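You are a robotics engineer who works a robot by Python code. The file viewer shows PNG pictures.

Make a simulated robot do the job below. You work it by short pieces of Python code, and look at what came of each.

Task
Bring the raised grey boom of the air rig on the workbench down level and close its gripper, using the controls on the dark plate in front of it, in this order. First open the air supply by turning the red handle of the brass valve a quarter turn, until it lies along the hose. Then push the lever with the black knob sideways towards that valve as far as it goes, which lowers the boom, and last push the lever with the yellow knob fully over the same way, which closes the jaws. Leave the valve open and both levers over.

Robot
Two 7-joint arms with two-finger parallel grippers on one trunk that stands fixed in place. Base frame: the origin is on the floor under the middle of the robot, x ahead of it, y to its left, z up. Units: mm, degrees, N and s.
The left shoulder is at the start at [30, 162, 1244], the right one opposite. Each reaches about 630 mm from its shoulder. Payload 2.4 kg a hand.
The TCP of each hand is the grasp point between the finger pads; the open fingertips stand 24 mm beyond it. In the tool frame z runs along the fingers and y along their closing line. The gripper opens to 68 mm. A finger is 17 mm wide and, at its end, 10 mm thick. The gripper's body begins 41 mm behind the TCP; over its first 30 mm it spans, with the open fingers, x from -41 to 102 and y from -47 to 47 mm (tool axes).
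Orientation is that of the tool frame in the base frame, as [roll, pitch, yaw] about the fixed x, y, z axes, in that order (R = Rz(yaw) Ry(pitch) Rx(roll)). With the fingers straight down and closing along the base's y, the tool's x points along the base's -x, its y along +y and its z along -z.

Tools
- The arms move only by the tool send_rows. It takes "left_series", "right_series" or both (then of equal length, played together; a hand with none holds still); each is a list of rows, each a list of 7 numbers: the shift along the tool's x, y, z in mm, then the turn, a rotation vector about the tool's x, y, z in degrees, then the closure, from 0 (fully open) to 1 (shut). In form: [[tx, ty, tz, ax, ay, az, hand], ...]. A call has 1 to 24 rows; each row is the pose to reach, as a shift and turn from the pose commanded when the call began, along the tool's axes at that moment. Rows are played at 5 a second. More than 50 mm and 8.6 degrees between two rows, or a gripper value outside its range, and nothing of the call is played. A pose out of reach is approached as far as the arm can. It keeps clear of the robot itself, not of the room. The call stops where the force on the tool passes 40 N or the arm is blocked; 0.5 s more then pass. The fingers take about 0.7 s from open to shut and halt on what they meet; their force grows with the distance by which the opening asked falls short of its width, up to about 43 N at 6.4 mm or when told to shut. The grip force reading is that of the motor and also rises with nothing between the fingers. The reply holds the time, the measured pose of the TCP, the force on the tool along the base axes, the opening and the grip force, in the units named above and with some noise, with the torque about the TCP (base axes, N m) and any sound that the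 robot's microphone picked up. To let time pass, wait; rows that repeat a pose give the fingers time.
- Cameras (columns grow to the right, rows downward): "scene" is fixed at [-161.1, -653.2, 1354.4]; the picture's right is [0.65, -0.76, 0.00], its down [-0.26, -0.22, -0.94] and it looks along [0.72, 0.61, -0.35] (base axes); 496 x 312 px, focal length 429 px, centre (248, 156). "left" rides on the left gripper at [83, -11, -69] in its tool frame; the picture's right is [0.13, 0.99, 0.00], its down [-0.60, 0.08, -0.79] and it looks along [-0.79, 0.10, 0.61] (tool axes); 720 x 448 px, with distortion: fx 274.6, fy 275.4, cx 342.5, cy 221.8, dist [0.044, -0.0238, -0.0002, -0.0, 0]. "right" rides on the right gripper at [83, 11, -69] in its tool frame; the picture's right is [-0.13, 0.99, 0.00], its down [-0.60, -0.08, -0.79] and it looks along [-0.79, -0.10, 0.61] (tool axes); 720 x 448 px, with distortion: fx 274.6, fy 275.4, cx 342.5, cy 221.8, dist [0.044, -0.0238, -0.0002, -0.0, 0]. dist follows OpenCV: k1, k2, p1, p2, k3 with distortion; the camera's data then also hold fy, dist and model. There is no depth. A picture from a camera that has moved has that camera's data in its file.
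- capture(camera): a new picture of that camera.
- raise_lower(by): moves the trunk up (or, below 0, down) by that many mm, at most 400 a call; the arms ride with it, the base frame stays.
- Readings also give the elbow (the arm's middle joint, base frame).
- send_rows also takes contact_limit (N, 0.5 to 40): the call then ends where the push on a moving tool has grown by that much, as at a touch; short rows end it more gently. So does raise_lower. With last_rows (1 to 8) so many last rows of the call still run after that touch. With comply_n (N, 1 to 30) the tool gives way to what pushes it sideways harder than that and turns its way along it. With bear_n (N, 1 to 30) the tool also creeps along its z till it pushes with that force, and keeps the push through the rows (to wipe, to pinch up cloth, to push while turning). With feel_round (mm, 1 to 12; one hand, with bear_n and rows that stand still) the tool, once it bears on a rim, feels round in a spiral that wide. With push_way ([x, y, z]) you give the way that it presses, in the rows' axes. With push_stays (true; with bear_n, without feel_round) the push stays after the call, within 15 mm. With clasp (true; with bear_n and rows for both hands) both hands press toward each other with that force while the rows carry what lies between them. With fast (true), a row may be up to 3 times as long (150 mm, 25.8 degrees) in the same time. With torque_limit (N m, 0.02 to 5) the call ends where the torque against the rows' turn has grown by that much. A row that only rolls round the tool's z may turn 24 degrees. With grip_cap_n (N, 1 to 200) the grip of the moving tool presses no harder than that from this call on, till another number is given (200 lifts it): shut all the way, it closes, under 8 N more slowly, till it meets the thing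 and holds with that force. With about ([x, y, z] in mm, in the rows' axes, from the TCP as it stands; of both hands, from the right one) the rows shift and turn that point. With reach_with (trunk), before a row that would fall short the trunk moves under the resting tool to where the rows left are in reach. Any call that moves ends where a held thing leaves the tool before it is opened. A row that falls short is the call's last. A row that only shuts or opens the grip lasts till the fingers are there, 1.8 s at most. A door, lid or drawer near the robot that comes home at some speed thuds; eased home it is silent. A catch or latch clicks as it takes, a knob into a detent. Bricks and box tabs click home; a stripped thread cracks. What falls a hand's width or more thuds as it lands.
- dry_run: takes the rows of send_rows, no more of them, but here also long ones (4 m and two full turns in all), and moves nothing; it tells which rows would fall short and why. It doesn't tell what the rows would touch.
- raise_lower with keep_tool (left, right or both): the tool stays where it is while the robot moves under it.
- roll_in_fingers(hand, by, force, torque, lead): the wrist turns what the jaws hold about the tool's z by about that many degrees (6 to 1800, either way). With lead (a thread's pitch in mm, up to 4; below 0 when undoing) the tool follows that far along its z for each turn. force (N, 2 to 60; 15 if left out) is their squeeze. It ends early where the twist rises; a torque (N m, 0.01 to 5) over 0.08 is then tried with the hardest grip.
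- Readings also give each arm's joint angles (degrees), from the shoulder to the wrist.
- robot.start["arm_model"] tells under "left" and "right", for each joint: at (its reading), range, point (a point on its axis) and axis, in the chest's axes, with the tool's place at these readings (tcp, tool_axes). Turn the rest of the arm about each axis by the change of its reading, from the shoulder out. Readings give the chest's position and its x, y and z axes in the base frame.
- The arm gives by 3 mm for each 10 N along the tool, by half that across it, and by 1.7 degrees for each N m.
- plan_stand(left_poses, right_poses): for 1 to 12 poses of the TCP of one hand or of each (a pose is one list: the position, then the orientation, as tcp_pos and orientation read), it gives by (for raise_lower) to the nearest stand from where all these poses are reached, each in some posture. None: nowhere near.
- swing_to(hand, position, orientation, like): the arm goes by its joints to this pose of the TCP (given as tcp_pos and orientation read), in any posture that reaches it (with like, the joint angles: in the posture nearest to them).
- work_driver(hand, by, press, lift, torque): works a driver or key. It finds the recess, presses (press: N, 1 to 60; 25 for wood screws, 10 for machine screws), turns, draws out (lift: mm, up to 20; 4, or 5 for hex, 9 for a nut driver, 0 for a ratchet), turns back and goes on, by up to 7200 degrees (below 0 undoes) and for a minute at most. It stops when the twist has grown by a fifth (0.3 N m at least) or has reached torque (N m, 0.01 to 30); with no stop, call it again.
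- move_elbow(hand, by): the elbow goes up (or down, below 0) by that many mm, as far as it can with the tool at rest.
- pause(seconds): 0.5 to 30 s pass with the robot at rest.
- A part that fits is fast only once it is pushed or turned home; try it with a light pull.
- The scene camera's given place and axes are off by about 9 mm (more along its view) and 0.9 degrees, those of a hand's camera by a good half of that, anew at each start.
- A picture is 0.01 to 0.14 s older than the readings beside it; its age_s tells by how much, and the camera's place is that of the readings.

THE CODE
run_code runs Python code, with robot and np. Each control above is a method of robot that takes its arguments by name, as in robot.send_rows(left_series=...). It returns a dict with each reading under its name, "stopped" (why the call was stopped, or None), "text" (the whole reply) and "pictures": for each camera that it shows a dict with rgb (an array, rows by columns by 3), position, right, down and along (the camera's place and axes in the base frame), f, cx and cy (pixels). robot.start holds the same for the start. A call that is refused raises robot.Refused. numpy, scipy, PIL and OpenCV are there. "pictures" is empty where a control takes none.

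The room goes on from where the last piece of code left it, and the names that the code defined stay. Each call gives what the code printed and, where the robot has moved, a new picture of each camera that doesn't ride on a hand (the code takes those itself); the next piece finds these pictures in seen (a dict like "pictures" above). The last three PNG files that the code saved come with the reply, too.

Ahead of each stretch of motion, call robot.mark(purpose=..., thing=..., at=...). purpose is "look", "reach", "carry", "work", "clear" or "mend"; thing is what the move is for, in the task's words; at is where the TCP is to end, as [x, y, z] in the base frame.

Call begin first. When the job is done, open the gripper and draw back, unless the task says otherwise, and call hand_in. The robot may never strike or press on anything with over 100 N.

Request:
begin()

```text
The code runs in /workdir/runs/start0.
t: 0.0
left_tcp_pos: [275.3, -34.1, 1212.7]
left_orientation: [179.9, -0.1, 180.0]
left_force: [0.5, 0.0, -0.3]
left_ft_torque: [0.01, -0.02, 0.03]
left_opening: 68.1
left_grip_force: 0.1
left_joint angles: [98.6, 7.0, -63.9, 99.5, 101.3, -115.2, 96.5]
left_elbow: [267.0, 168.5, 1282.1]
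right_tcp_pos: [211.9, -309.5, 1238.8]
right_orientation: [180.0, -0.1, -180.0]
right_force: [0.0, -0.2, 0.3]
right_ft_torque: [0.01, 0.01, 0.0]
right_opening: 68.3
right_grip_force: 0.1
right_joint angles: [28.8, 125.1, -7.0, 118.6, 128.4, -93.5, 19.3]
right_elbow: [-7.9, -359.8, 1376.6]
trunk travel left (down, up): [-457.0, 392.0]
chest position: [15.3, -2.8, 1243.9]
chest axes: [[0.999, 0.0001, -0.0454], [0.0, 1.0, 0.0021], [0.0454, -0.0021, 0.999]]
at 0 s; pictures: scene
```

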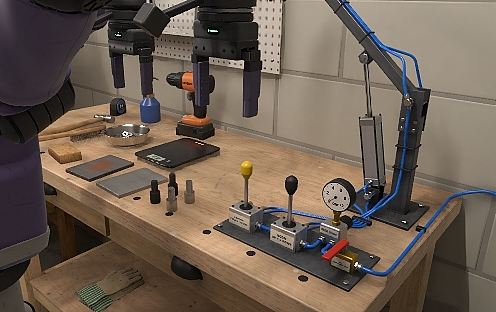

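```python
from PIL import Image
import cv2, json
def save(p,name,scale=1,crop=None):
    im=Image.fromarray(p['rgb'])
    if crop: im=im.crop(crop)
    if scale!=1: im=im.resize((int(im.width*scale),int(im.height*scale)),Image.LANCZOS)
    im.save(name)
P0={}
for c in ['scene','left','right']:
    r=robot.capture(camera=c)
    P0[c]=r['pictures'][c]
    print({k:v for k,v in P0[c].items() if k!='rgb'})
save(P0['scene'],'s.png',3)
save(P0['left'],'l.png',2)
save(P0['right'],'r.png',2)
print(robot.start['arm_model'])
print(robot.start.keys())
```

```text
{'position': array([-161.1, -653.2, 1354.4]), 'right': array([ 0.6461, -0.7632,  0.    ]), 'down': array([-0.2637, -0.2232, -0.9384]), 'along': array([ 0.7162,  0.6063, -0.3455]), 'f': 428.6, 'cx': 248.0, 'cy': 156.0, 'age_s': 0.039}
{'position': array([ 192.2,  -44.6, 1281.8]), 'right': array([-0.1316,  0.9913,  0.0034]), 'down': array([0.6052, 0.0776, 0.7924]), 'along': array([ 0.7852,  0.1063, -0.6101]), 'f': 274.6, 'cx': 342.5, 'cy': 221.8, 'fy': 275.4, 'dist': array([ 0.044 , -0.0238, -0.0002, -0.    ,  0.    ]), 'model': 'radial', 'age_s': 0.024}
{'position': array([ 129.4, -298.7, 1307.7]), 'right': array([0.128 , 0.9918, 0.0014]), 'down': array([ 0.6047, -0.0792,  0.7925]), 'along': array([ 0.7861, -0.1006, -0.6098]), 'f': 274.6, 'cx': 342.5, 'cy': 221.8, 'fy': 275.4, 'dist': array([ 0.044 , -0.0238, -0.0002, -0.    ,  0.    ]), 'model': 'radial', 'age_s': 0.044}
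{'left': {'at': [98.58, 6.99, -63.86, 99.54, 101.33, -115.2, 96.52], 'range': [[-66.0, 170.0], [-23.0, 147.0], [-147.0, 147.0], [2.0, 144.0], [-164.0, 164.0], [-115.0, 115.0], [-172.0, 172.0]], 'point': [[15.8, 103.7, 0.0], [15.8, 164.9, -0.2], [86.2, 173.6, 10.7], [251.6, 170.7, 47.9], [268.4, 106.5, 83.6], [250.0, -28.3, 147.1], [252.6, -28.4, 92.2]], 'axis': [[-0.0001, -1.0, 0.0021], [-0.1525, 0.0021, 0.9883], [-0.981, -0.1219, -0.1511], [0.1899, -0.4392, -0.8781], [0.1225, 0.898, -0.4227], [-0.9925, 0.113, -0.0475], [-0.0475, 0.0025, 0.9989]], 'slides': [False, False, False, False, False, False, False], 'tcp': [257.9, -28.7, -18.7], 'tool_axes': [[-0.9989, -0.0005, -0.0475], [-0.0003, 1.0, -0.0025], [0.0475, -0.0025, -0.9989]]}, 'right': {'at': [28.84, 125.13, -6.99, 118.64, 128.42, -93.48, 19.28], 'range': [[-66.0, 170.0], [-23.0, 147.0], [-147.0, 147.0], [2.0, 144.0], [-164.0, 164.0], [-115.0, 115.0], [-172.0, 172.0]], 'point': [[15.8, -98.5, 0.4], [15.8, -159.6, 0.5], [-4.2, -218.2, 36.8], [-27.0, -356.8, 131.6], [44.4, -353.1, 155.6], [185.2, -303.5, 171.2], [187.8, -303.6, 116.3]], 'axis': [[-0.0001, -1.0, 0.0021], [-0.8744, -0.0009, -0.4852], [-0.2793, -0.8168, 0.5048], [-0.2874, 0.5728, 0.7677], [0.9379, 0.3307, 0.1044], [0.3307, -0.9436, 0.0182], [0.0475, -0.0027, -0.9989]], 'slides': [False, False, False, False, False, False, False], 'tcp': [193.1, -303.9, 5.4], 'tool_axes': [[-0.9989, -0.0011, -0.0475], [-0.0009, 1.0, -0.0027], [0.0475, -0.0027, -0.9989]]}}
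dict_keys(['stopped', 'text', 't', 'left_tcp_pos', 'left_orientation', 'left_force', 'left_ft_torque', 'left_opening', 'left_grip_force', 'left_joint angles', 'left_elbow', 'right_tcp_pos', 'right_orientation', 'right_force', 'right_ft_torque', 'right_opening', 'right_grip_force', 'right_joint angles', 'right_elbow', 'trunk travel left (down, up)', 'chest position', 'chest axes', 'pictures', 'arm_model'])
at 0 s; pictures: s.png, l.png, r.png
```

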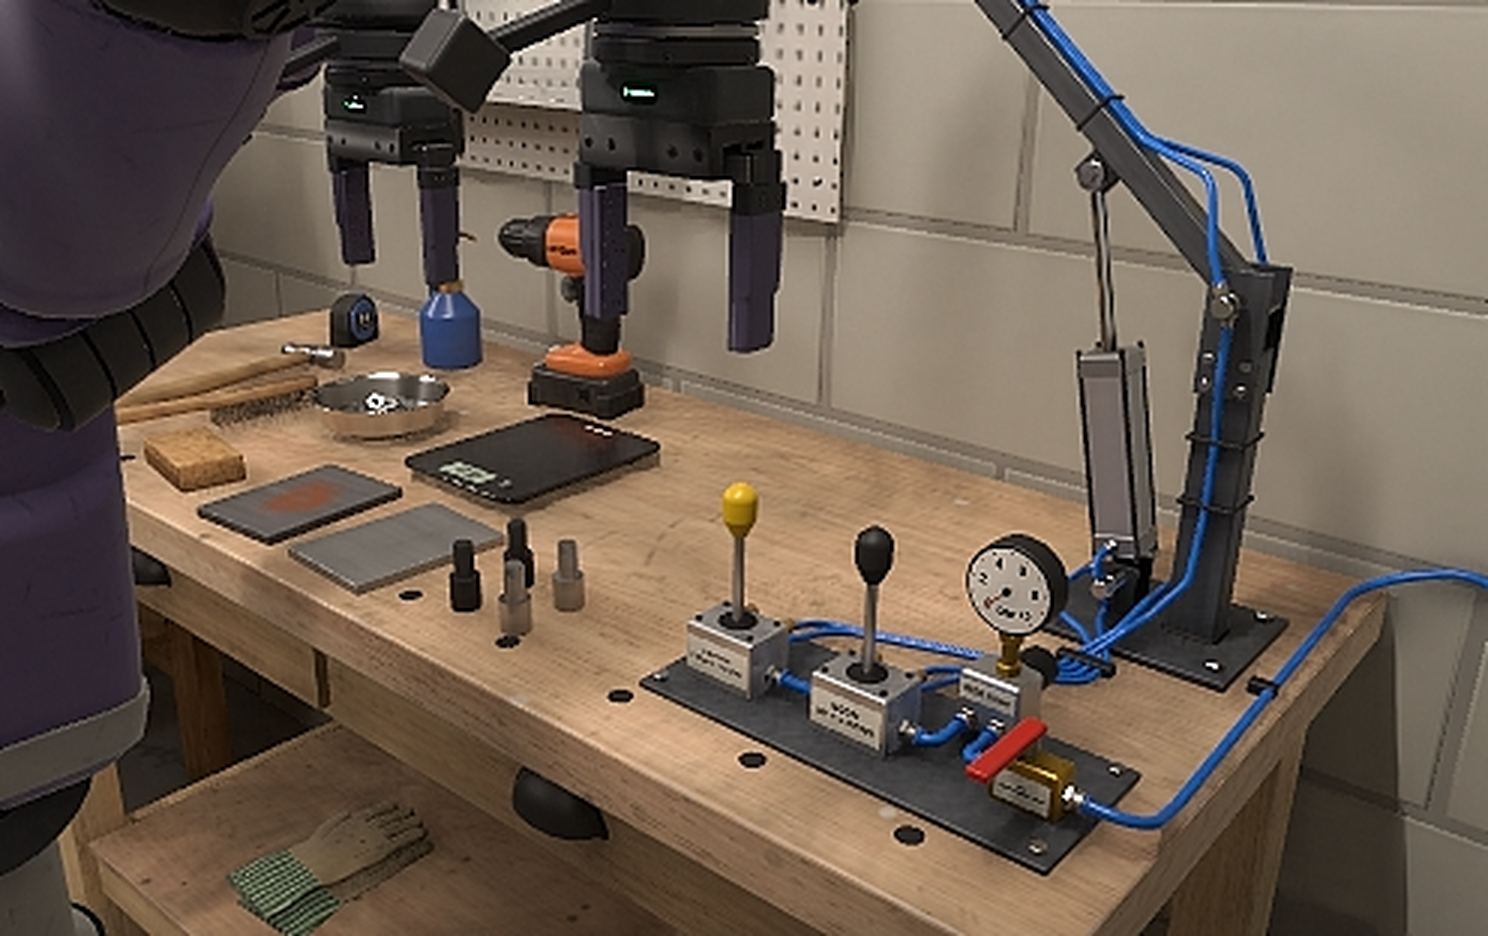

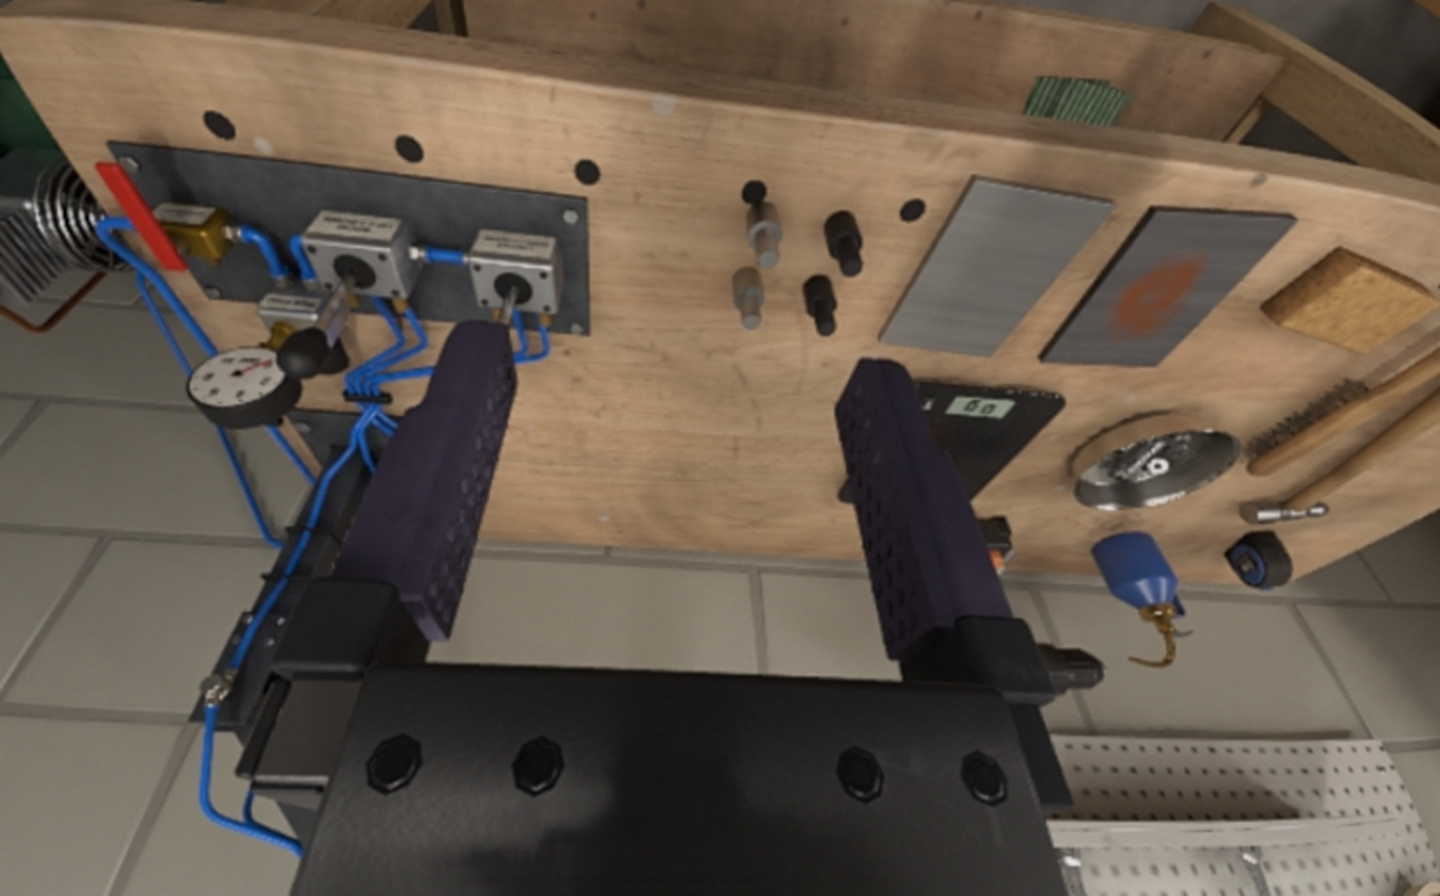

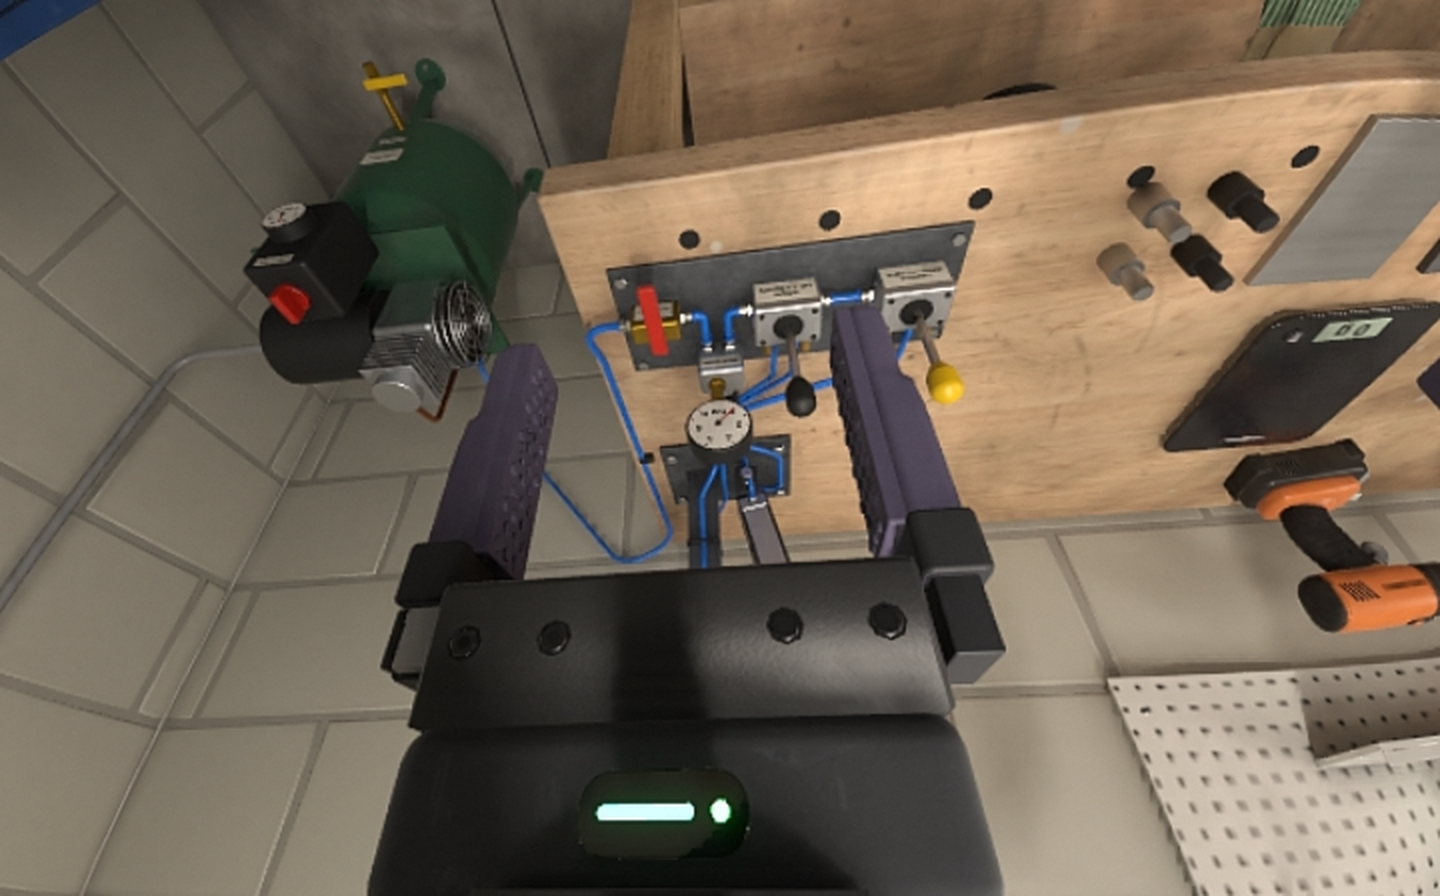

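```python
from PIL import ImageDraw
def zoom(p,name,crop,scale=8,grid=10):
    im=Image.fromarray(p['rgb']).crop(crop)
    im=im.resize((im.width*scale,im.height*scale),Image.BICUBIC)
    d=ImageDraw.Draw(im)
    if grid:
        for x in range((crop[0]//grid+1)*grid,crop[2],grid):
            X=(x-crop[0]+.5)*scale
            d.line([(X,0),(X,8)],fill=(255,255,0)); d.text((X+2,8),str(x),fill=(255,255,0))
            for y in range((crop[1]//grid+1)*grid,crop[3],grid):
                Y=(y-crop[1]+.5)*scale
                d.ellipse([X-1,Y-1,X+1,Y+1],fill=(0,255,0))
        for y in range((crop[1]//grid+1)*grid,crop[3],grid):
            Y=(y-crop[1]+.5)*scale
            d.line([(0,Y),(8,Y)],fill=(255,255,0)); d.text((10,Y-5),str(y),fill=(255,255,0))
    im.save(name)
zoom(P0['scene'],'s.png',(205,150,395,300),7)
zoom(P0['right'],'r.png',(290,100,500,240),7)
zoom(P0['left'],'l.png',(40,60,310,220),5)
```

```text
at 0 s; pictures: s.png, r.png, l.png
```

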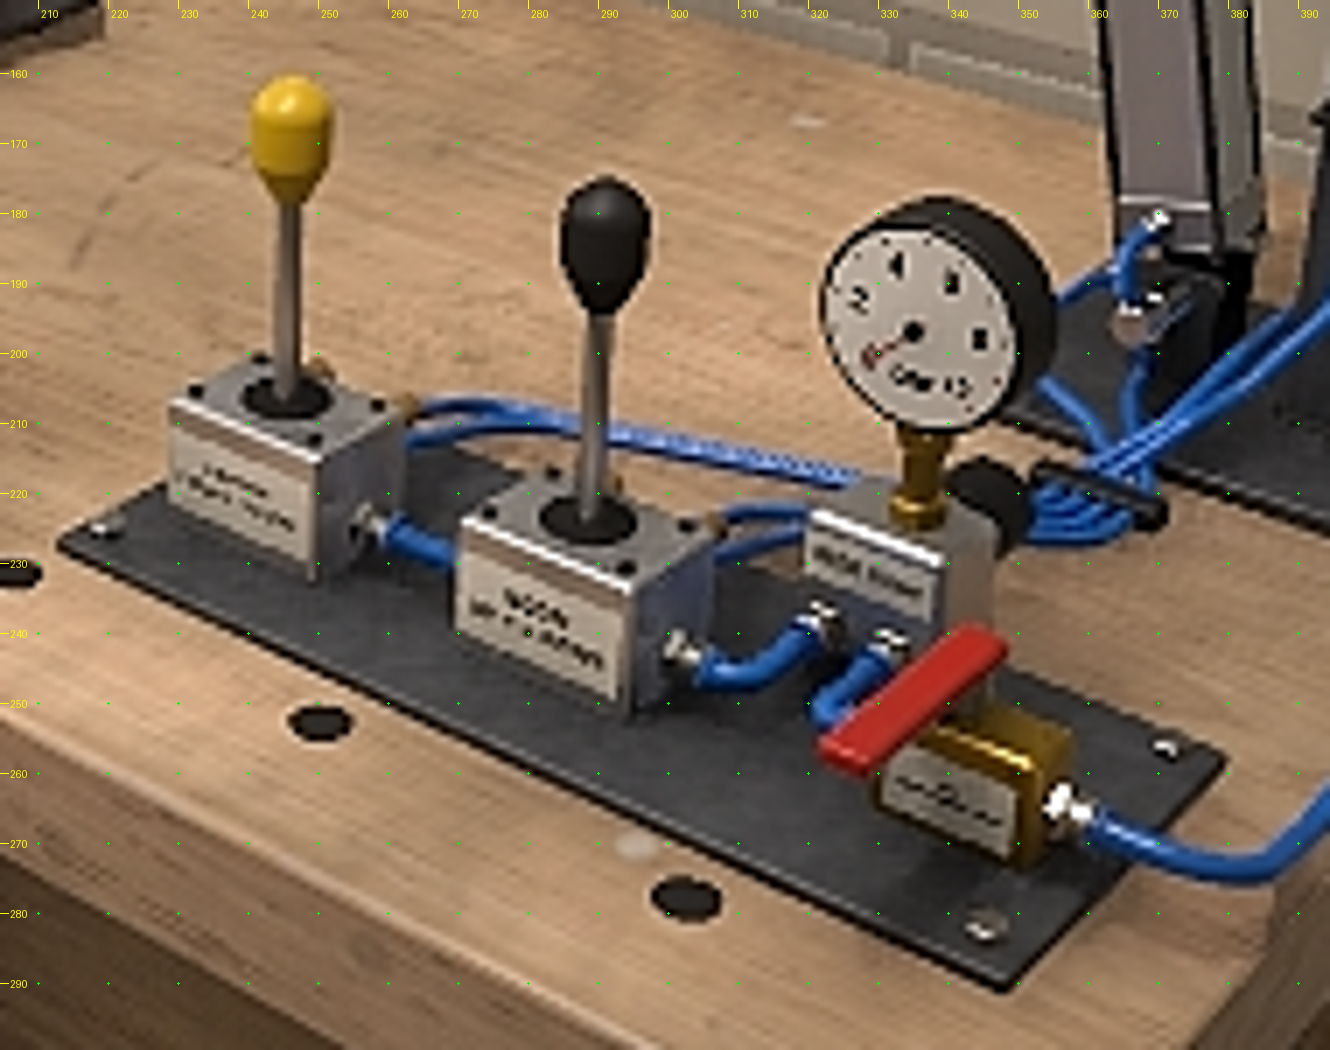

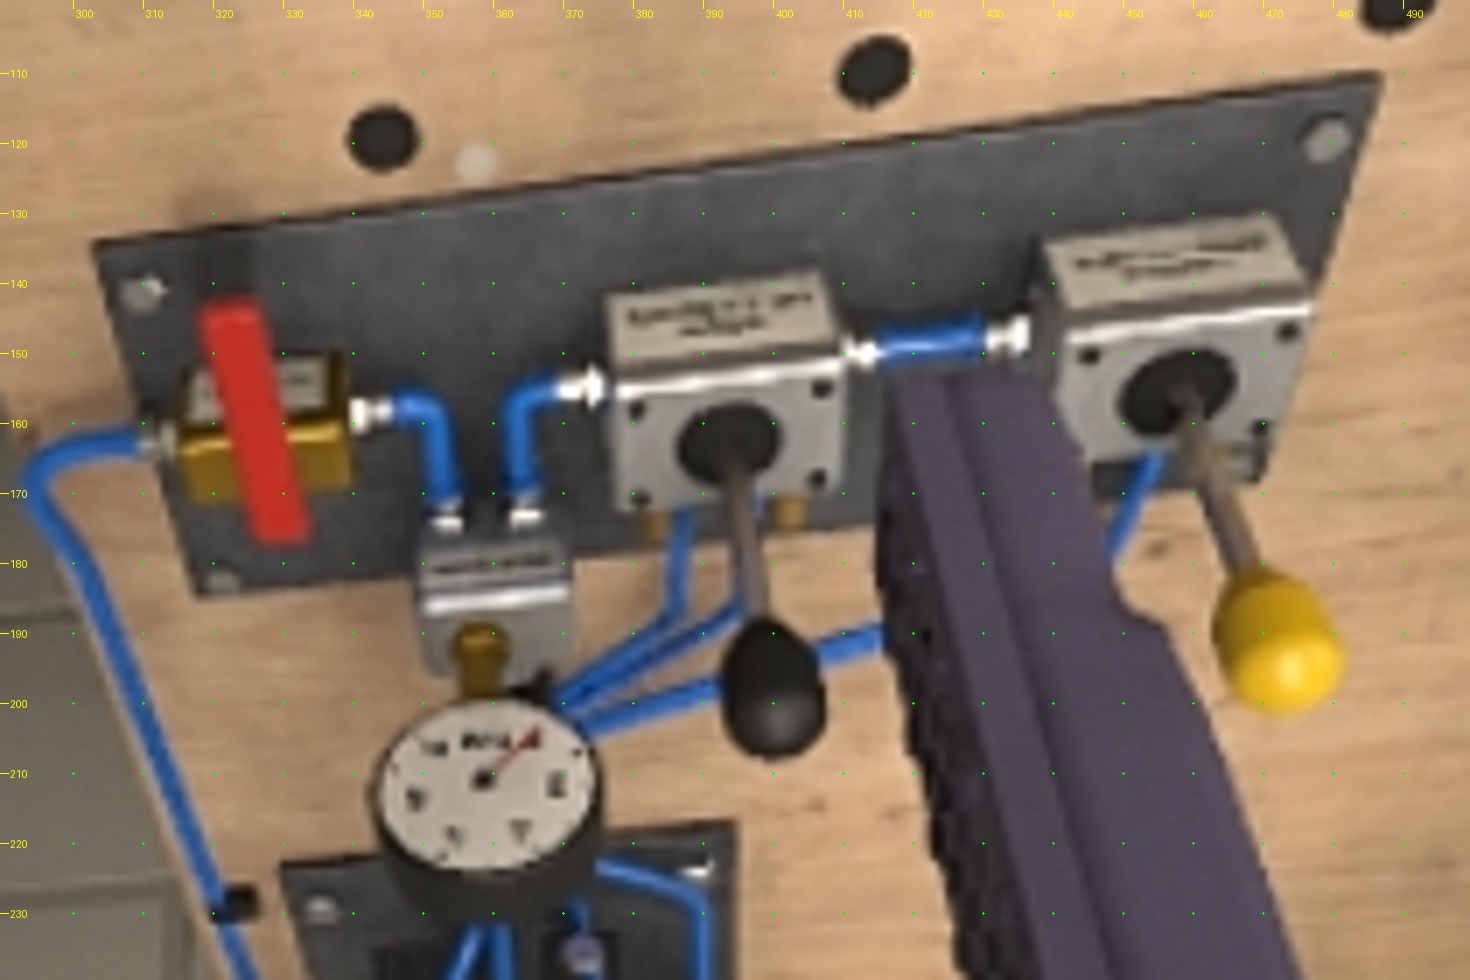

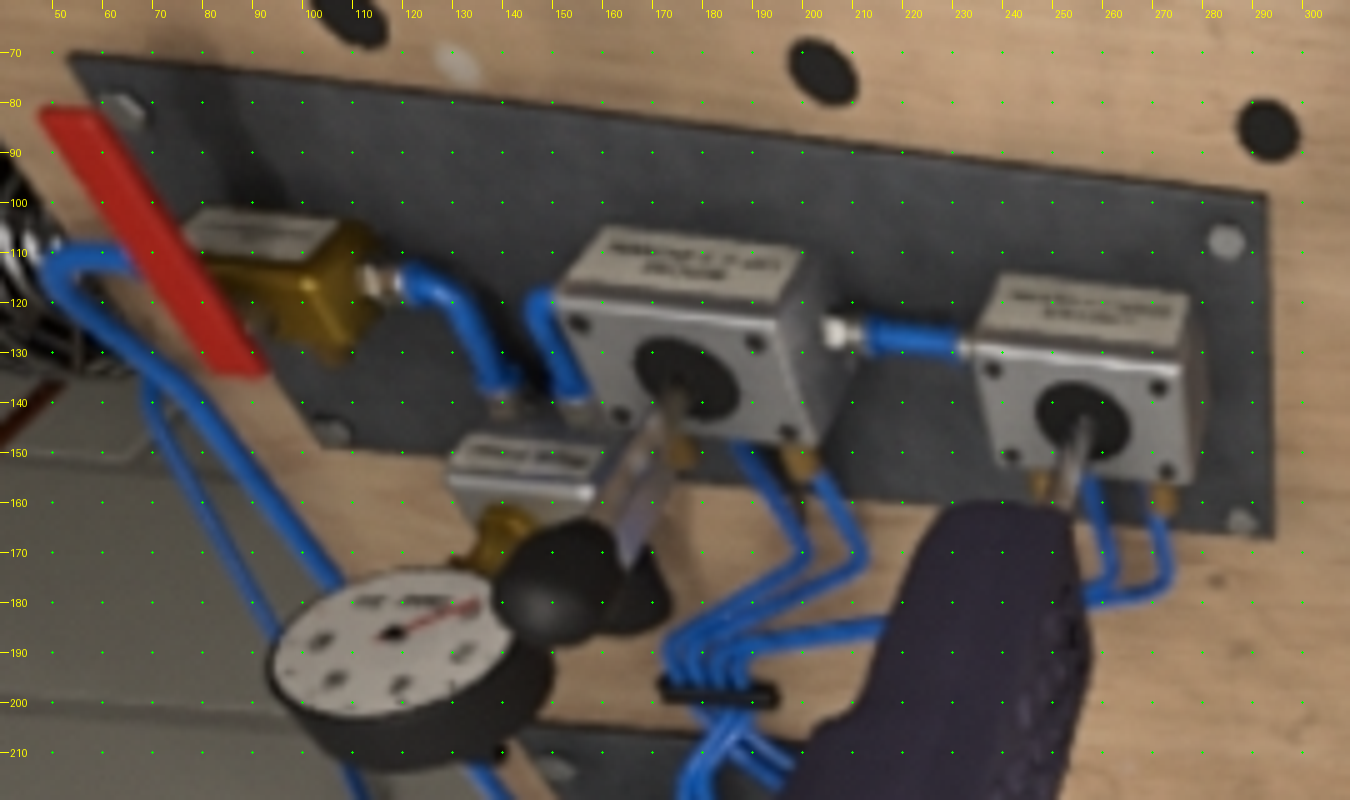

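```python
from scipy.optimize import least_squares
from scipy.spatial.transform import Rotation as Rot
def camR(p): 
    R=np.array([p['right'],p['down'],p['along']]).T
    U,_,V=np.linalg.svd(R); return U@V
def proj(p,X,d=np.zeros(6)):
    R=camR(p)@Rot.from_rotvec(np.radians(d[3:])).as_matrix()
    c=np.array(p['position'])+camR(p)@d[:3]
    q=(np.atleast_2d(X)-c)@R
    x=q[:,0]/q[:,2]; y=q[:,1]/q[:,2]
    if 'dist' in p:
        k1,k2,p1,p2,k3=p['dist']; r2=x*x+y*y; f=1+k1*r2+k2*r2*r2+k3*r2**3
        x,y=x*f+2*p1*x*y+p2*(r2+2*x*x), y*f+p1*(r2+2*y*y)+2*p2*x*y
    return np.c_[p['f']*x+p['cx'],p.get('fy',p['f'])*y+p['cy']]
S=lambda x,y:(x/7+205-.5,y/7+150-.5)
Rr=lambda x,y:(x/7+290-.5,y/7+100-.5)
L=lambda x,y:(x/5+40-.5,y/5+60-.5)
obs={
'holeA':dict(scene=S(686,899),right=Rr(383,138),left=(109.2,62.2)),
'holeB':dict(scene=S(321,723),right=Rr(874,70),left=L(823,71)),
'holeC':dict(scene=S(10,574),right=(489.7,98.7),left=L(1268,130)),
'spot':dict(scene=S(637,846),right=Rr(477,162),left=L(457,64)),
'pFR':dict(scene=S(1003,988),right=Rr(92,242),left=L(67,55)),
'pFL':dict(scene=S(57,541),right=Rr(1383,73),left=L(1268,195)),
'pBR':dict(scene=S(1227,758),right=Rr(197,598),left=L(322,447)),
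'pBL':dict(right=Rr(1262,481),left=L(1275,539)),
'bbase':dict(scene=S(588,521),right=Rr(729,442),left=L(686,379)),
'ybase':dict(scene=S(287,398),right=Rr(1177,392),left=L(1082,420)),
'bknob':dict(scene=S(605,235),right=Rr(773,700),left=L(553,590)),
'yknob':dict(scene=S(292,125),right=Rr(1280,650)),
'gauge':dict(scene=S(913,331),right=Rr(484,779),left=L(393,632)),
'hnear':dict(scene=S(843,748),right=Rr(228,308),left=L(66,114)),
'hfar':dict(scene=S(985,635),right=Rr(283,543),left=L(241,376)),
'bFL':dict(scene=S(489,513),right=Rr(822,388),left=L(755,343)),
'bFR':dict(scene=S(627,568),right=Rr(637,410),left=L(579,323)),
'bBR':dict(scene=S(688,526),right=Rr(641,499),left=L(621,415)),
'bBL':dict(scene=S(553,473),right=Rr(817,479),left=L(789,432)),
'yFL':dict(scene=S(196,391),right=Rr(1288,331),left=L(1159,388)),
'yFR':dict(scene=S(314,440),right=Rr(1089,356),left=L(993,369)),
'yBR':dict(scene=S(378,405),left=L(1011,455)),
'yBL':dict(scene=S(260,358),right=Rr(1260,428),left=L(1167,471)),
}
views={'scene':(P0['scene'],0),'left':(P0['left'],1),'right':(P0['right'],2)}
def bundle(obs,views,verbose=True):
    names=list(obs)
    sig=np.array([[6,6,9,.6,.6,.6],[3.5,3.5,4,.35,.35,.35],[3.5,3.5,4,.35,.35,.35]])
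    def res(v):
        D=v[:18].reshape(3,6); X=v[18:].reshape(-1,3); out=[(D/sig).ravel()]
        for n,x in zip(names,X):
            for k,uv in obs[n].items():
                p,i=views[k]; out.append((proj(p,x,D[i])[0]-uv)/0.5)
        return np.concatenate(out)
    v0=np.r_[np.zeros(18),np.tile([400,-250,900],len(names))]
    s=least_squares(res,v0,loss='soft_l1')
    D=s.x[:18].reshape(3,6); X=dict(zip(names,s.x[18:].reshape(-1,3)))
    if verbose:
        print(D.round(2))
        for n in names: print(n,X[n].round(1),[ (k,(proj(views[k][0],X[n],D[views[k][1]])[0]-uv).round(1).tolist()) for k,uv in obs[n].items()])
    return D,X
np.set_printoptions(suppress=True,linewidth=200)
D,X=bundle(obs,views)
```

```text
[[  1.61   3.19   2.39  -0.3    0.48  -1.08]
 [ -0.62  -2.58   3.     0.37   0.09  -0.01]
 [  0.93   3.74 -11.31  -0.15   0.16   0.35]]
holeA [ 393.8 -325.7  885.5] [('scene', [0.1, -0.1]), ('right', [0.1, -0.2]), ('left', [0.0, 0.0])]
holeB [ 392.2 -206.6  885.6] [('scene', [0.0, 0.0]), ('right', [0.1, -0.2]), ('left', [-0.1, 0.2])]
holeC [390.8 -87.2 886. ] [('scene', [0.3, -0.0]), ('right', [0.1, -0.0]), ('left', [0.0, -0.1])]
spot [ 403.9 -303.5  885.3] [('scene', [-0.1, -0.0]), ('right', [-0.1, -0.0]), ('left', [0.0, 0.0])]
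pFR [ 412.2 -404.1  888.1] [('scene', [0.0, -0.1]), ('right', [-0.0, 0.3]), ('left', [0.1, -0.3])]
pFL [408.6 -87.3 889. ] [('scene', [-0.4, 0.3]), ('right', [0.0, -0.0]), ('left', [-0.2, 0.3])]
pBR [ 541.1 -403.2  888.3] [('scene', [-0.0, -0.1]), ('right', [-0.2, 0.1]), ('left', [0.1, -0.1])]
pBL [536.7 -85.7 889.9] [('right', [0.0, 0.2]), ('left', [0.0, -0.2])]
bbase [ 459.2 -245.9  936. ] [('scene', [-0.0, -0.1]), ('right', [-0.1, 0.2]), ('left', [0.1, -0.2])]
ybase [ 457.8 -136.7  936.6] [('scene', [-0.1, -0.0]), ('right', [-0.1, -0.1]), ('left', [0.0, 0.1])]
bknob [ 458.5 -246.4 1023.8] [('scene', [0.1, -0.3]), ('right', [-0.1, -0.1]), ('left', [0.1, -0.1])]
yknob [ 456.8 -137.2 1025.1] [('scene', [-0.1, 0.1]), ('right', [-0.0, 0.1])]
gauge [ 506.2 -314.9 1000. ] [('scene', [-0.0, 0.1]), ('right', [0.0, -0.1]), ('left', [-0.0, 0.1])]
hnear [ 396.7 -363.   943.2] [('scene', [-0.3, 0.9]), ('right', [0.2, 0.3]), ('left', [-0.2, 0.2])]
hfar [ 469.8 -362.6  943. ] [('scene', [0.2, -0.2]), ('right', [0.0, -0.4]), ('left', [0.0, 0.1])]
bFL [ 444.3 -223.2  936.3] [('scene', [0.2, -0.2]), ('right', [0.1, -0.1]), ('left', [0.0, -0.1])]
bFR [ 444.9 -268.8  936.1] [('scene', [-0.0, -0.0]), ('right', [-0.0, -0.1]), ('left', [-0.0, 0.1])]
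bBR [ 474.7 -268.5  936.3] [('scene', [-0.1, 0.0]), ('right', [-0.1, 0.0]), ('left', [0.0, 0.0])]
bBL [ 474.7 -222.7  935.8] [('scene', [-0.1, 0.1]), ('right', [0.0, 0.0]), ('left', [-0.0, 0.1])]
yFL [ 443.4 -113.6  936.4] [('scene', [0.1, 0.0]), ('right', [0.1, 0.1]), ('left', [0.0, -0.1])]
yFR [ 443.8 -159.6  936.3] [('scene', [0.1, -0.1]), ('right', [0.0, -0.1]), ('left', [0.0, -0.0])]
yBR [ 473.7 -159.3  936.2] [('scene', [0.0, -0.0]), ('left', [0.0, -0.0])]
yBL [ 473.  -113.3  936.5] [('scene', [0.1, 0.0]), ('right', [0.1, 0.0]), ('left', [-0.0, -0.1])]
at 0 s; pictures: none, as the robot has not moved
```

```python
poses=[[412,-363,1010,180,0,180],[412,-363,954,180,0,180],[426,-396,954,180,0,-135],[459,-410,954,180,0,-90],[459,-410,1080,180,0,-90],[459,-215,1035,180,0,-90],[459,-285,1025,180,0,-90],[457,-105,1035,180,0,-90]]
print(robot.plan_stand(right_poses=poses)['text'])
for p in poses: print(p, robot.plan_stand(right_poses=[p])['text'])
def avg(c,n=8):
    ps=[robot.capture(camera=c)['pictures'][c] for _ in range(n)]
    p=dict(ps[-1]); p['rgb']=np.mean([q['rgb'].astype(float) for q in ps],0).round().astype(np.uint8); return p
A={c:avg(c) for c in ['scene','left','right']}
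zoom(A['scene'],'s.png',(310,228,372,282),18)
zoom(A['right'],'r.png',(300,135,355,185),18)
zoom(A['left'],'l.png',(42,72,130,142),13)
```

```text
by: None
[412, -363, 1010, 180, 0, 180] by: -100.0
[412, -363, 954, 180, 0, 180] by: -200.0
[426, -396, 954, 180, 0, -135] by: None
[459, -410, 954, 180, 0, -90] by: None
[459, -410, 1080, 180, 0, -90] by: None
[459, -215, 1035, 180, 0, -90] by: -100.0
[459, -285, 1025, 180, 0, -90] by: -100.0
[457, -105, 1035, 180, 0, -90] by: -100.0
at 0 s; pictures: scene, s.png, r.png, l.png
```

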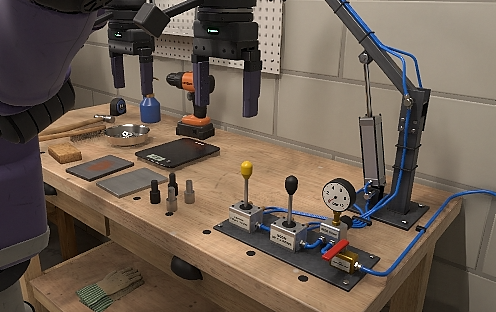

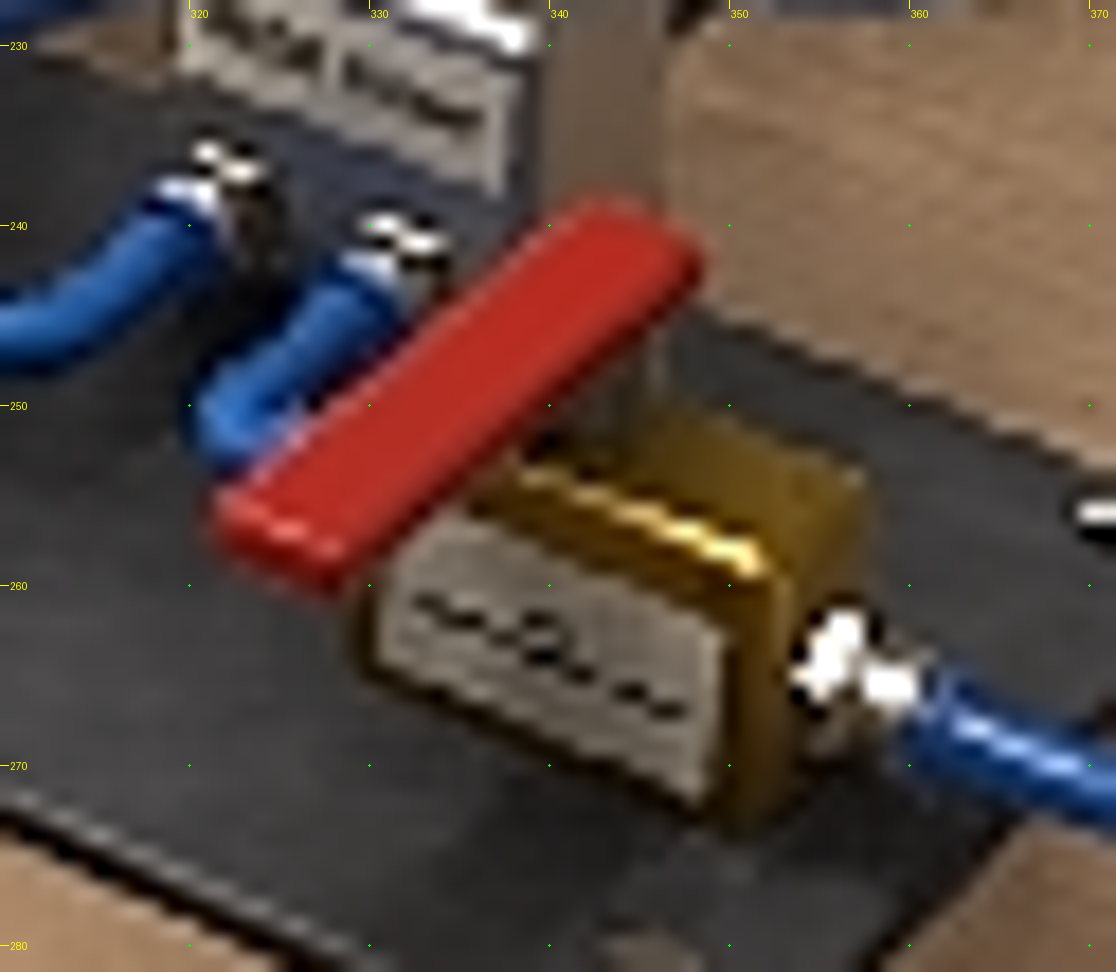

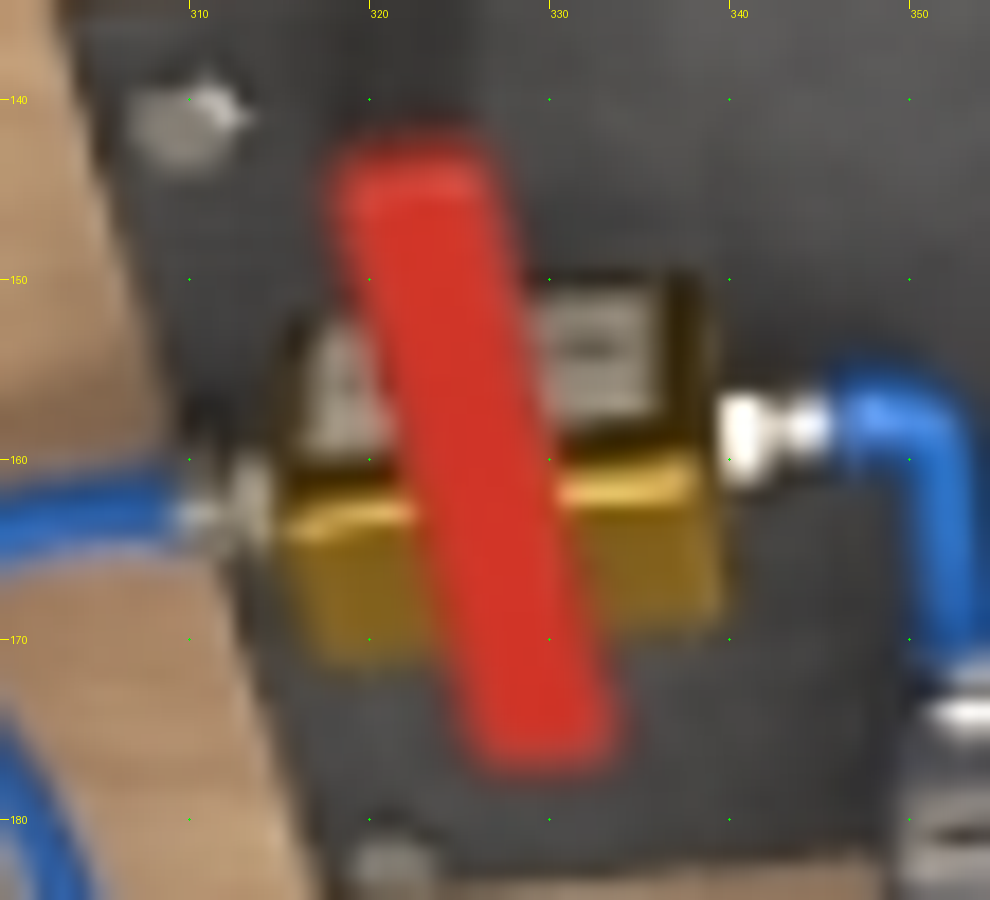

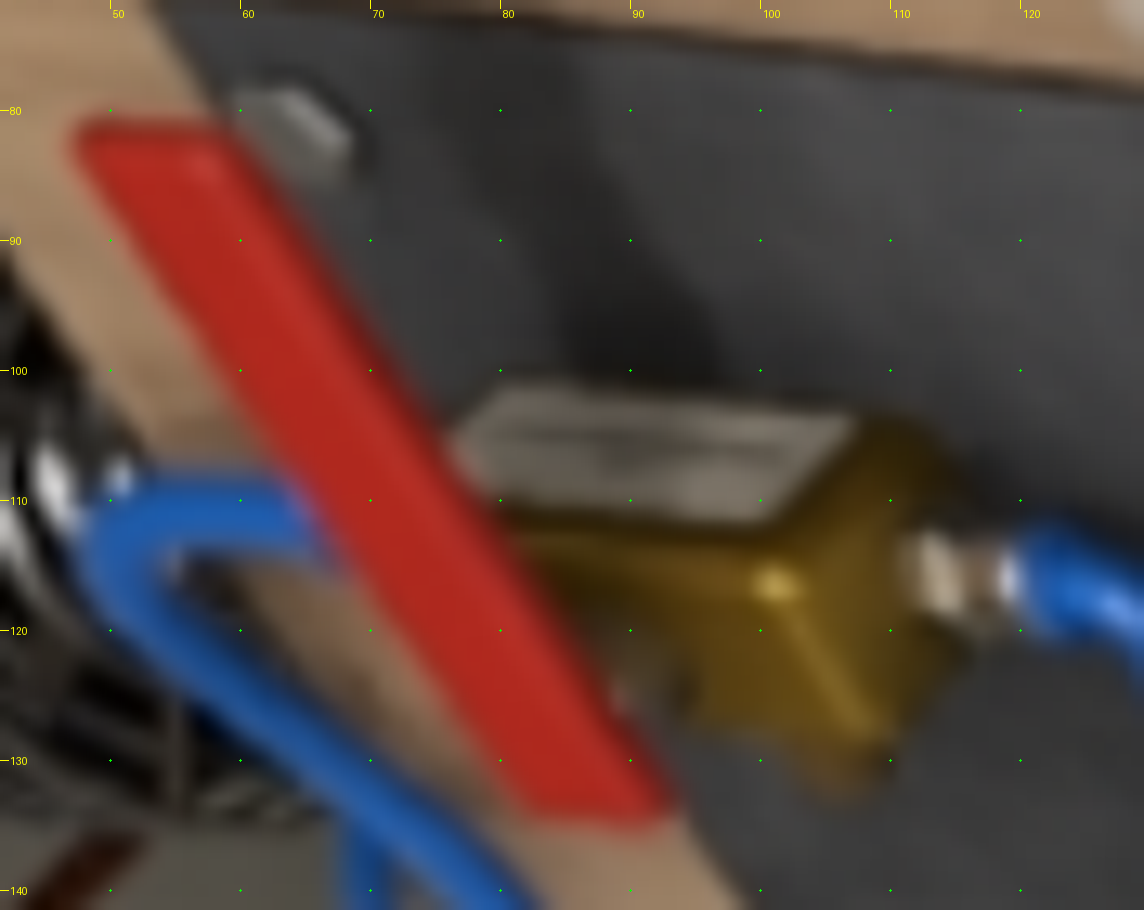

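```python
R0=Rot.from_euler('xyz',[180,0,180],degrees=True)
def ori(tilt,az,roll):
    # fingers lean by tilt towards azimuth az (deg), after a turn 'roll' about the vertical
    a=np.radians(az); ax=np.array([np.sin(a),-np.cos(a),0])
    return Rot.from_rotvec(ax*np.radians(tilt))*Rot.from_euler('z',roll,degrees=True)*R0
def pose(pt,R,off=(0,0,0)):
    return list(np.round(np.array(pt)-R.apply(off),1))+list(np.round(R.as_euler('xyz',degrees=True),2))
print(ori(25,-20,0).as_matrix().round(2))
piv=np.array([459,-362.7,940])
def hp(a,r=48): 
    a=np.radians(a); return piv+r*np.array([-np.cos(a),-np.sin(a),0])
for tilt in (15,20,25,30,35):
    ps=[pose(hp(a),ori(tilt,-30,a),(0,0,14)) for a in (0,30,60,95)]
    ps2=[pose([459,-215,1025],ori(tilt,-30,90),(0,0,14)),pose([459,-290,1015],ori(tilt,-30,90),(0,0,14)),pose([457,-105,1025],ori(tilt,-30,90),(0,0,14))]
    ps3=[pose([459,-215,1025],ori(tilt,0,90),(0,0,14)),pose([459,-290,1015],ori(tilt,0,90),(0,0,14)),pose([457,-105,1025],ori(tilt,0,90),(0,0,14))]
    print(tilt,[robot.plan_stand(right_poses=[[float(v) for v in p] for p in q])['text'] for q in (ps,ps2,ps3,ps+ps3)])
M=robot.start['arm_model']['right']
def fk(q,cp,ca):
    T=np.eye(4); pts=[]
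    for i in range(7):
        p=np.array(M['point'][i]); a=np.array(M['axis'][i])
        pts.append(T[:3,:3]@p+T[:3,3])
        R=Rot.from_rotvec(a*np.radians(q[i]-M['at'][i])).as_matrix()
        Ti=np.eye(4); Ti[:3,:3]=R; Ti[:3,3]=p-R@p; T=T@Ti
    C=np.array(ca).T
    tcp=C@(T[:3,:3]@np.array(M['tcp'])+T[:3,3])+cp
    Rt=C@T[:3,:3]@np.array(M['tool_axes']).T
    return tcp,Rt,np.array([C@p+cp for p in pts])
cp=np.array(robot.start['chest position']); ca=robot.start['chest axes']
print(fk(M['at'],cp,ca))
rng=np.array(M['range'])
def ik(p,R,q0,cp):
    def res(q):
        t,Rt,_=fk(q,cp,ca)
        return np.r_[t-p,3*np.degrees(Rot.from_matrix(Rt@R.as_matrix().T).as_rotvec()),0.03*(q-q0)]
    s=least_squares(res,np.clip(q0,rng[:,0]+.1,rng[:,1]-.1),bounds=(rng[:,0],rng[:,1]))
    return s.x,np.linalg.norm(s.fun[:6])
for dz in (-100,-150):
  for tilt in (25,30):
    q=np.array(M['at']); print(dz,tilt)
    seq=[(hp(0)+[-120,30,100],ori(tilt/2,-30,0)),(hp(0)+[-30,10,60],ori(tilt,-30,0))]+[(hp(a),ori(tilt,-30,a)) for a in (0,45,95)]+[(np.array(p),ori(tilt,0,90)) for p in ([459,-215,1025],[459,-290,1015],[457,-105,1025])]
    for pt,R in seq:
        q,e=ik(pt-R.apply([0,0,14]),R,q,cp+[0,0,dz]); print('  ',pt.round(),q.round(),round(e,1),fk(q,cp+[0,0,dz],ca)[2][3].round())
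```

```text
[[-0.92  0.03  0.4 ]
 [-0.03  0.99 -0.14]
 [-0.4  -0.14 -0.91]]
15 ['by: -200.0', 'by: -100.0', 'by: -100.0', 'by: -200.0']
20 ['by: -200.0', 'by: -100.0', 'by: -100.0', 'by: -100.0']
25 ['by: -200.0', 'by: -100.0', 'by: -100.0', 'by: -200.0']
30 ['by: -200.0', 'by: 0.0', 'by: 0.0', 'by: -200.0']
35 ['by: -200.0', 'by: 0.0', 'by: 0.0', 'by: -200.0']
(array([ 208.45206, -306.69203, 1239.88967]), array([[-1.0000576 , -0.00102168,  0.00210244],
       [-0.00110014,  1.00000558, -0.00059756],
       [-0.00210475, -0.00055644, -1.00006327]]), array([[  31.10236, -101.29926, 1243.37543],
       [  31.1069 , -162.39947, 1243.34702],
       [  12.77492, -221.0777 , 1280.39566],
       [  -5.69836, -359.87906, 1375.84492],
       [  66.71984, -356.22232, 1396.58713],
       [ 208.08728, -306.641  , 1405.88337],
       [ 208.19222, -306.62545, 1350.92002]]))
-100 25
   [ 291. -333. 1040.] [  8. 116.  -5. 118. 103. -71.  26.] 0.0 [  47. -378. 1249.]
   [ 381. -353. 1000.] [-25. 124.   8. 105.  91. -48.  33.] 0.0 [ 117. -358. 1254.]
   [ 411. -363.  940.] [-45. 129.  14.  93.  91. -37.  35.] 0.0 [ 162. -346. 1228.]
   [ 425. -397.  940.] [-52. 125.  21.  81.  97. -40. -25.] 0.1 [ 163. -353. 1208.]
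   [ 463. -411.  940.] [-66. 130.  33.  60. 109. -43. -90.] 0.1 [ 193. -335. 1184.]
   [ 459 -215 1025] [-45. 142.  34.  92. 108. -46. -51.] 0.0 [ 190. -299. 1261.]
   [ 459 -290 1015] [-47. 131.  33.  85. 109. -48. -67.] 0.0 [ 173. -333. 1237.]
   [ 457 -105 1025] [-66. 147.  70.  93.  86. -68. -29.] 1.5 [ 233. -272. 1213.]
-100 30
   [ 291. -333. 1040.] [ 11. 115.  -7. 121. 100. -71.  28.] 0.0 [  42. -381. 1244.]
   [ 381. -353. 1000.] [-23. 121.   8. 110.  80. -49.  42.] 0.0 [ 109. -365. 1248.]
   [ 411. -363.  940.] [-44. 126.  14.  98.  76. -37.  47.] 0.0 [ 155. -352. 1225.]
   [ 425. -397.  940.] [-49. 125.  16.  86.  87. -34. -13.] 0.1 [ 159. -354. 1214.]
   [ 463. -411.  940.] [-63. 129.  29.  68.  99. -37. -79.] 0.1 [ 185. -341. 1190.]
   [ 459 -215 1025] [-44. 139.  34.  97.  97. -43. -43.] 0.0 [ 183. -310. 1258.]
   [ 459 -290 1015] [-45. 128.  33.  90. 101. -43. -61.] 0.0 [ 162. -343. 1233.]
   [ 457 -105 1025] [-62. 147.  63.  98.  82. -62. -23.] 0.1 [ 228. -273. 1225.]
-150 25
   [ 291. -333. 1040.] [ 10. 123.  -1. 113. 113. -76.  20.] 0.0 [  41. -363. 1225.]
   [ 381. -353. 1000.] [-17. 128.   8. 102. 101. -54.  26.] 0.0 [ 105. -350. 1225.]
   [ 411. -363.  940.] [-35. 130.  12.  94.  99. -43.  27.] 0.0 [ 147. -343. 1202.]
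   [ 425. -397.  940.] [-42. 126.  19.  82. 103. -46. -30.] 0.1 [ 151. -352. 1181.]
   [ 463. -411.  940.] [-57. 130.  32.  62. 110. -50. -92.] 0.1 [ 185. -337. 1157.]
   [ 459 -215 1025] [-40. 142.  36.  88. 114. -54. -57.] 0.0 [ 180. -296. 1227.]
   [ 459 -290 1015] [-41. 133.  35.  81. 114. -56. -71.] 0.0 [ 165. -328. 1204.]
   [ 457 -105 1025] [-66. 147.  81.  89.  87. -78. -34.] 1.0 [ 232. -271. 1168.]
-150 30
   [ 291. -333. 1040.] [ 12. 122.  -2. 115. 110. -75.  23.] 0.0 [  36. -365. 1222.]
   [ 381. -353. 1000.] [-14. 125.   6. 108.  92. -52.  33.] 0.0 [  96. -356. 1221.]
   [ 411. -363.  940.] [-33. 128.  11.  99.  87. -41.  38.] 0.0 [ 139. -349. 1201.]
   [ 425. -397.  940.] [-38. 125.  15.  88.  93. -42. -21.] 0.1 [ 143. -355. 1184.]
   [ 463. -411.  940.] [-53. 128.  28.  69. 102. -44. -83.] 0.1 [ 175. -342. 1164.]
   [ 459 -215 1025] [-37. 140.  34.  94. 108. -48. -51.] 0.0 [ 171. -303. 1229.]
   [ 459 -290 1015] [-38. 130.  32.  87. 109. -50. -66.] 0.0 [ 154. -337. 1204.]
   [ 457 -105 1025] [-57. 147.  68.  94.  89. -68. -29.] 0.1 [ 221. -272. 1192.]
at 0 s; pictures: scene
```

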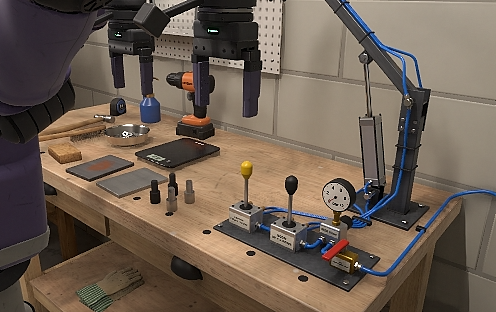

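```python
from scipy.spatial.transform import Slerp
last=robot.start
def cur(r=None,h='right'):
    r=r or last
    return np.array(r[h+'_tcp_pos'],float),Rot.from_euler('xyz',r[h+'_orientation'],degrees=True)
def torows(wps,base=None):
    p0,Rb=base or cur()
    return [[float(v) for v in np.r_[Rb.inv().apply(np.array(p)-p0),np.degrees((Rb.inv()*R).as_rotvec()),g]] for p,R,g in wps]
def at(pt,R,g,off=(0,0,14)): return (np.array(pt,float)-R.apply(off),R,g)
for dz in (150,200):
  for tilt,lt,laz in ((25,15,0),(25,25,0),(28,10,0)):
    u=np.array([0,0,dz])
    W=[at(hp(0)+[-40,15,70]+u,ori(tilt,-30,0),.5)]+[at(hp(a)+u,ori(tilt,-30,a),.7) for a in (0,20,40,60,80,95)]
    Rl=ori(lt,laz,90)
    W+=[at(hp(90)+[-30,10,50]+u,ori(tilt,-30,90),.6),at(np.array([420,-280,1070])+u,Rl,.9),at(np.array([459,-215,1025])+u,Rl,.9),at(np.array([459,-280,1015])+u,Rl,.9),at(np.array([450,-137,1075])+u,Rl,.9),at(np.array([457,-105,1025])+u,Rl,.9),at(np.array([457,-170,1015])+u,Rl,.9)]
    print(dz,tilt,lt,robot.dry_run(right_series=torows(W))['text'])
```

```text
150 25 15 right hand would fall short: row 12, 13 (row 12: joint 1, 2 at its end (1 is at the shoulder); short by 15.0 mm and 0.0 degrees; another posture of the arm reaches the last pose; with reach_with the robot looks for a place from which the rows are in reach)
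150 25 25 every row is in reach
150 28 10 right hand would fall short: row 12, 13, 14 (row 12: joint 1, 2 at its end (1 is at the shoulder); short by 40.0 mm and 0.0 degrees; another posture of the arm reaches the last pose; with reach_with the robot looks for a place from which the rows are in reach)
200 25 15 right hand would fall short: row 12, 13, 14 (row 12: joint 2 at its end (1 is at the shoulder); short by 50.0 mm and 0.0 degrees; another posture of the arm reaches the last pose; with reach_with the robot looks for a place from which the rows are in reach)
200 25 25 right hand would fall short: row 13 (row 13: joint 2 at its end (1 is at the shoulder); short by 52.0 mm and 1.0 degrees; another posture of the arm reaches the last pose; with reach_with the robot looks for a place from which the rows are in reach)
200 28 10 right hand would fall short: row 12, 13, 14 (row 12: joint 2 at its end (1 is at the shoulder); short by 85.0 mm and 0.0 degrees; another posture of the arm reaches the last pose; with reach_with the robot looks for a place from which the rows are in reach)
at 0 s; pictures: scene
```

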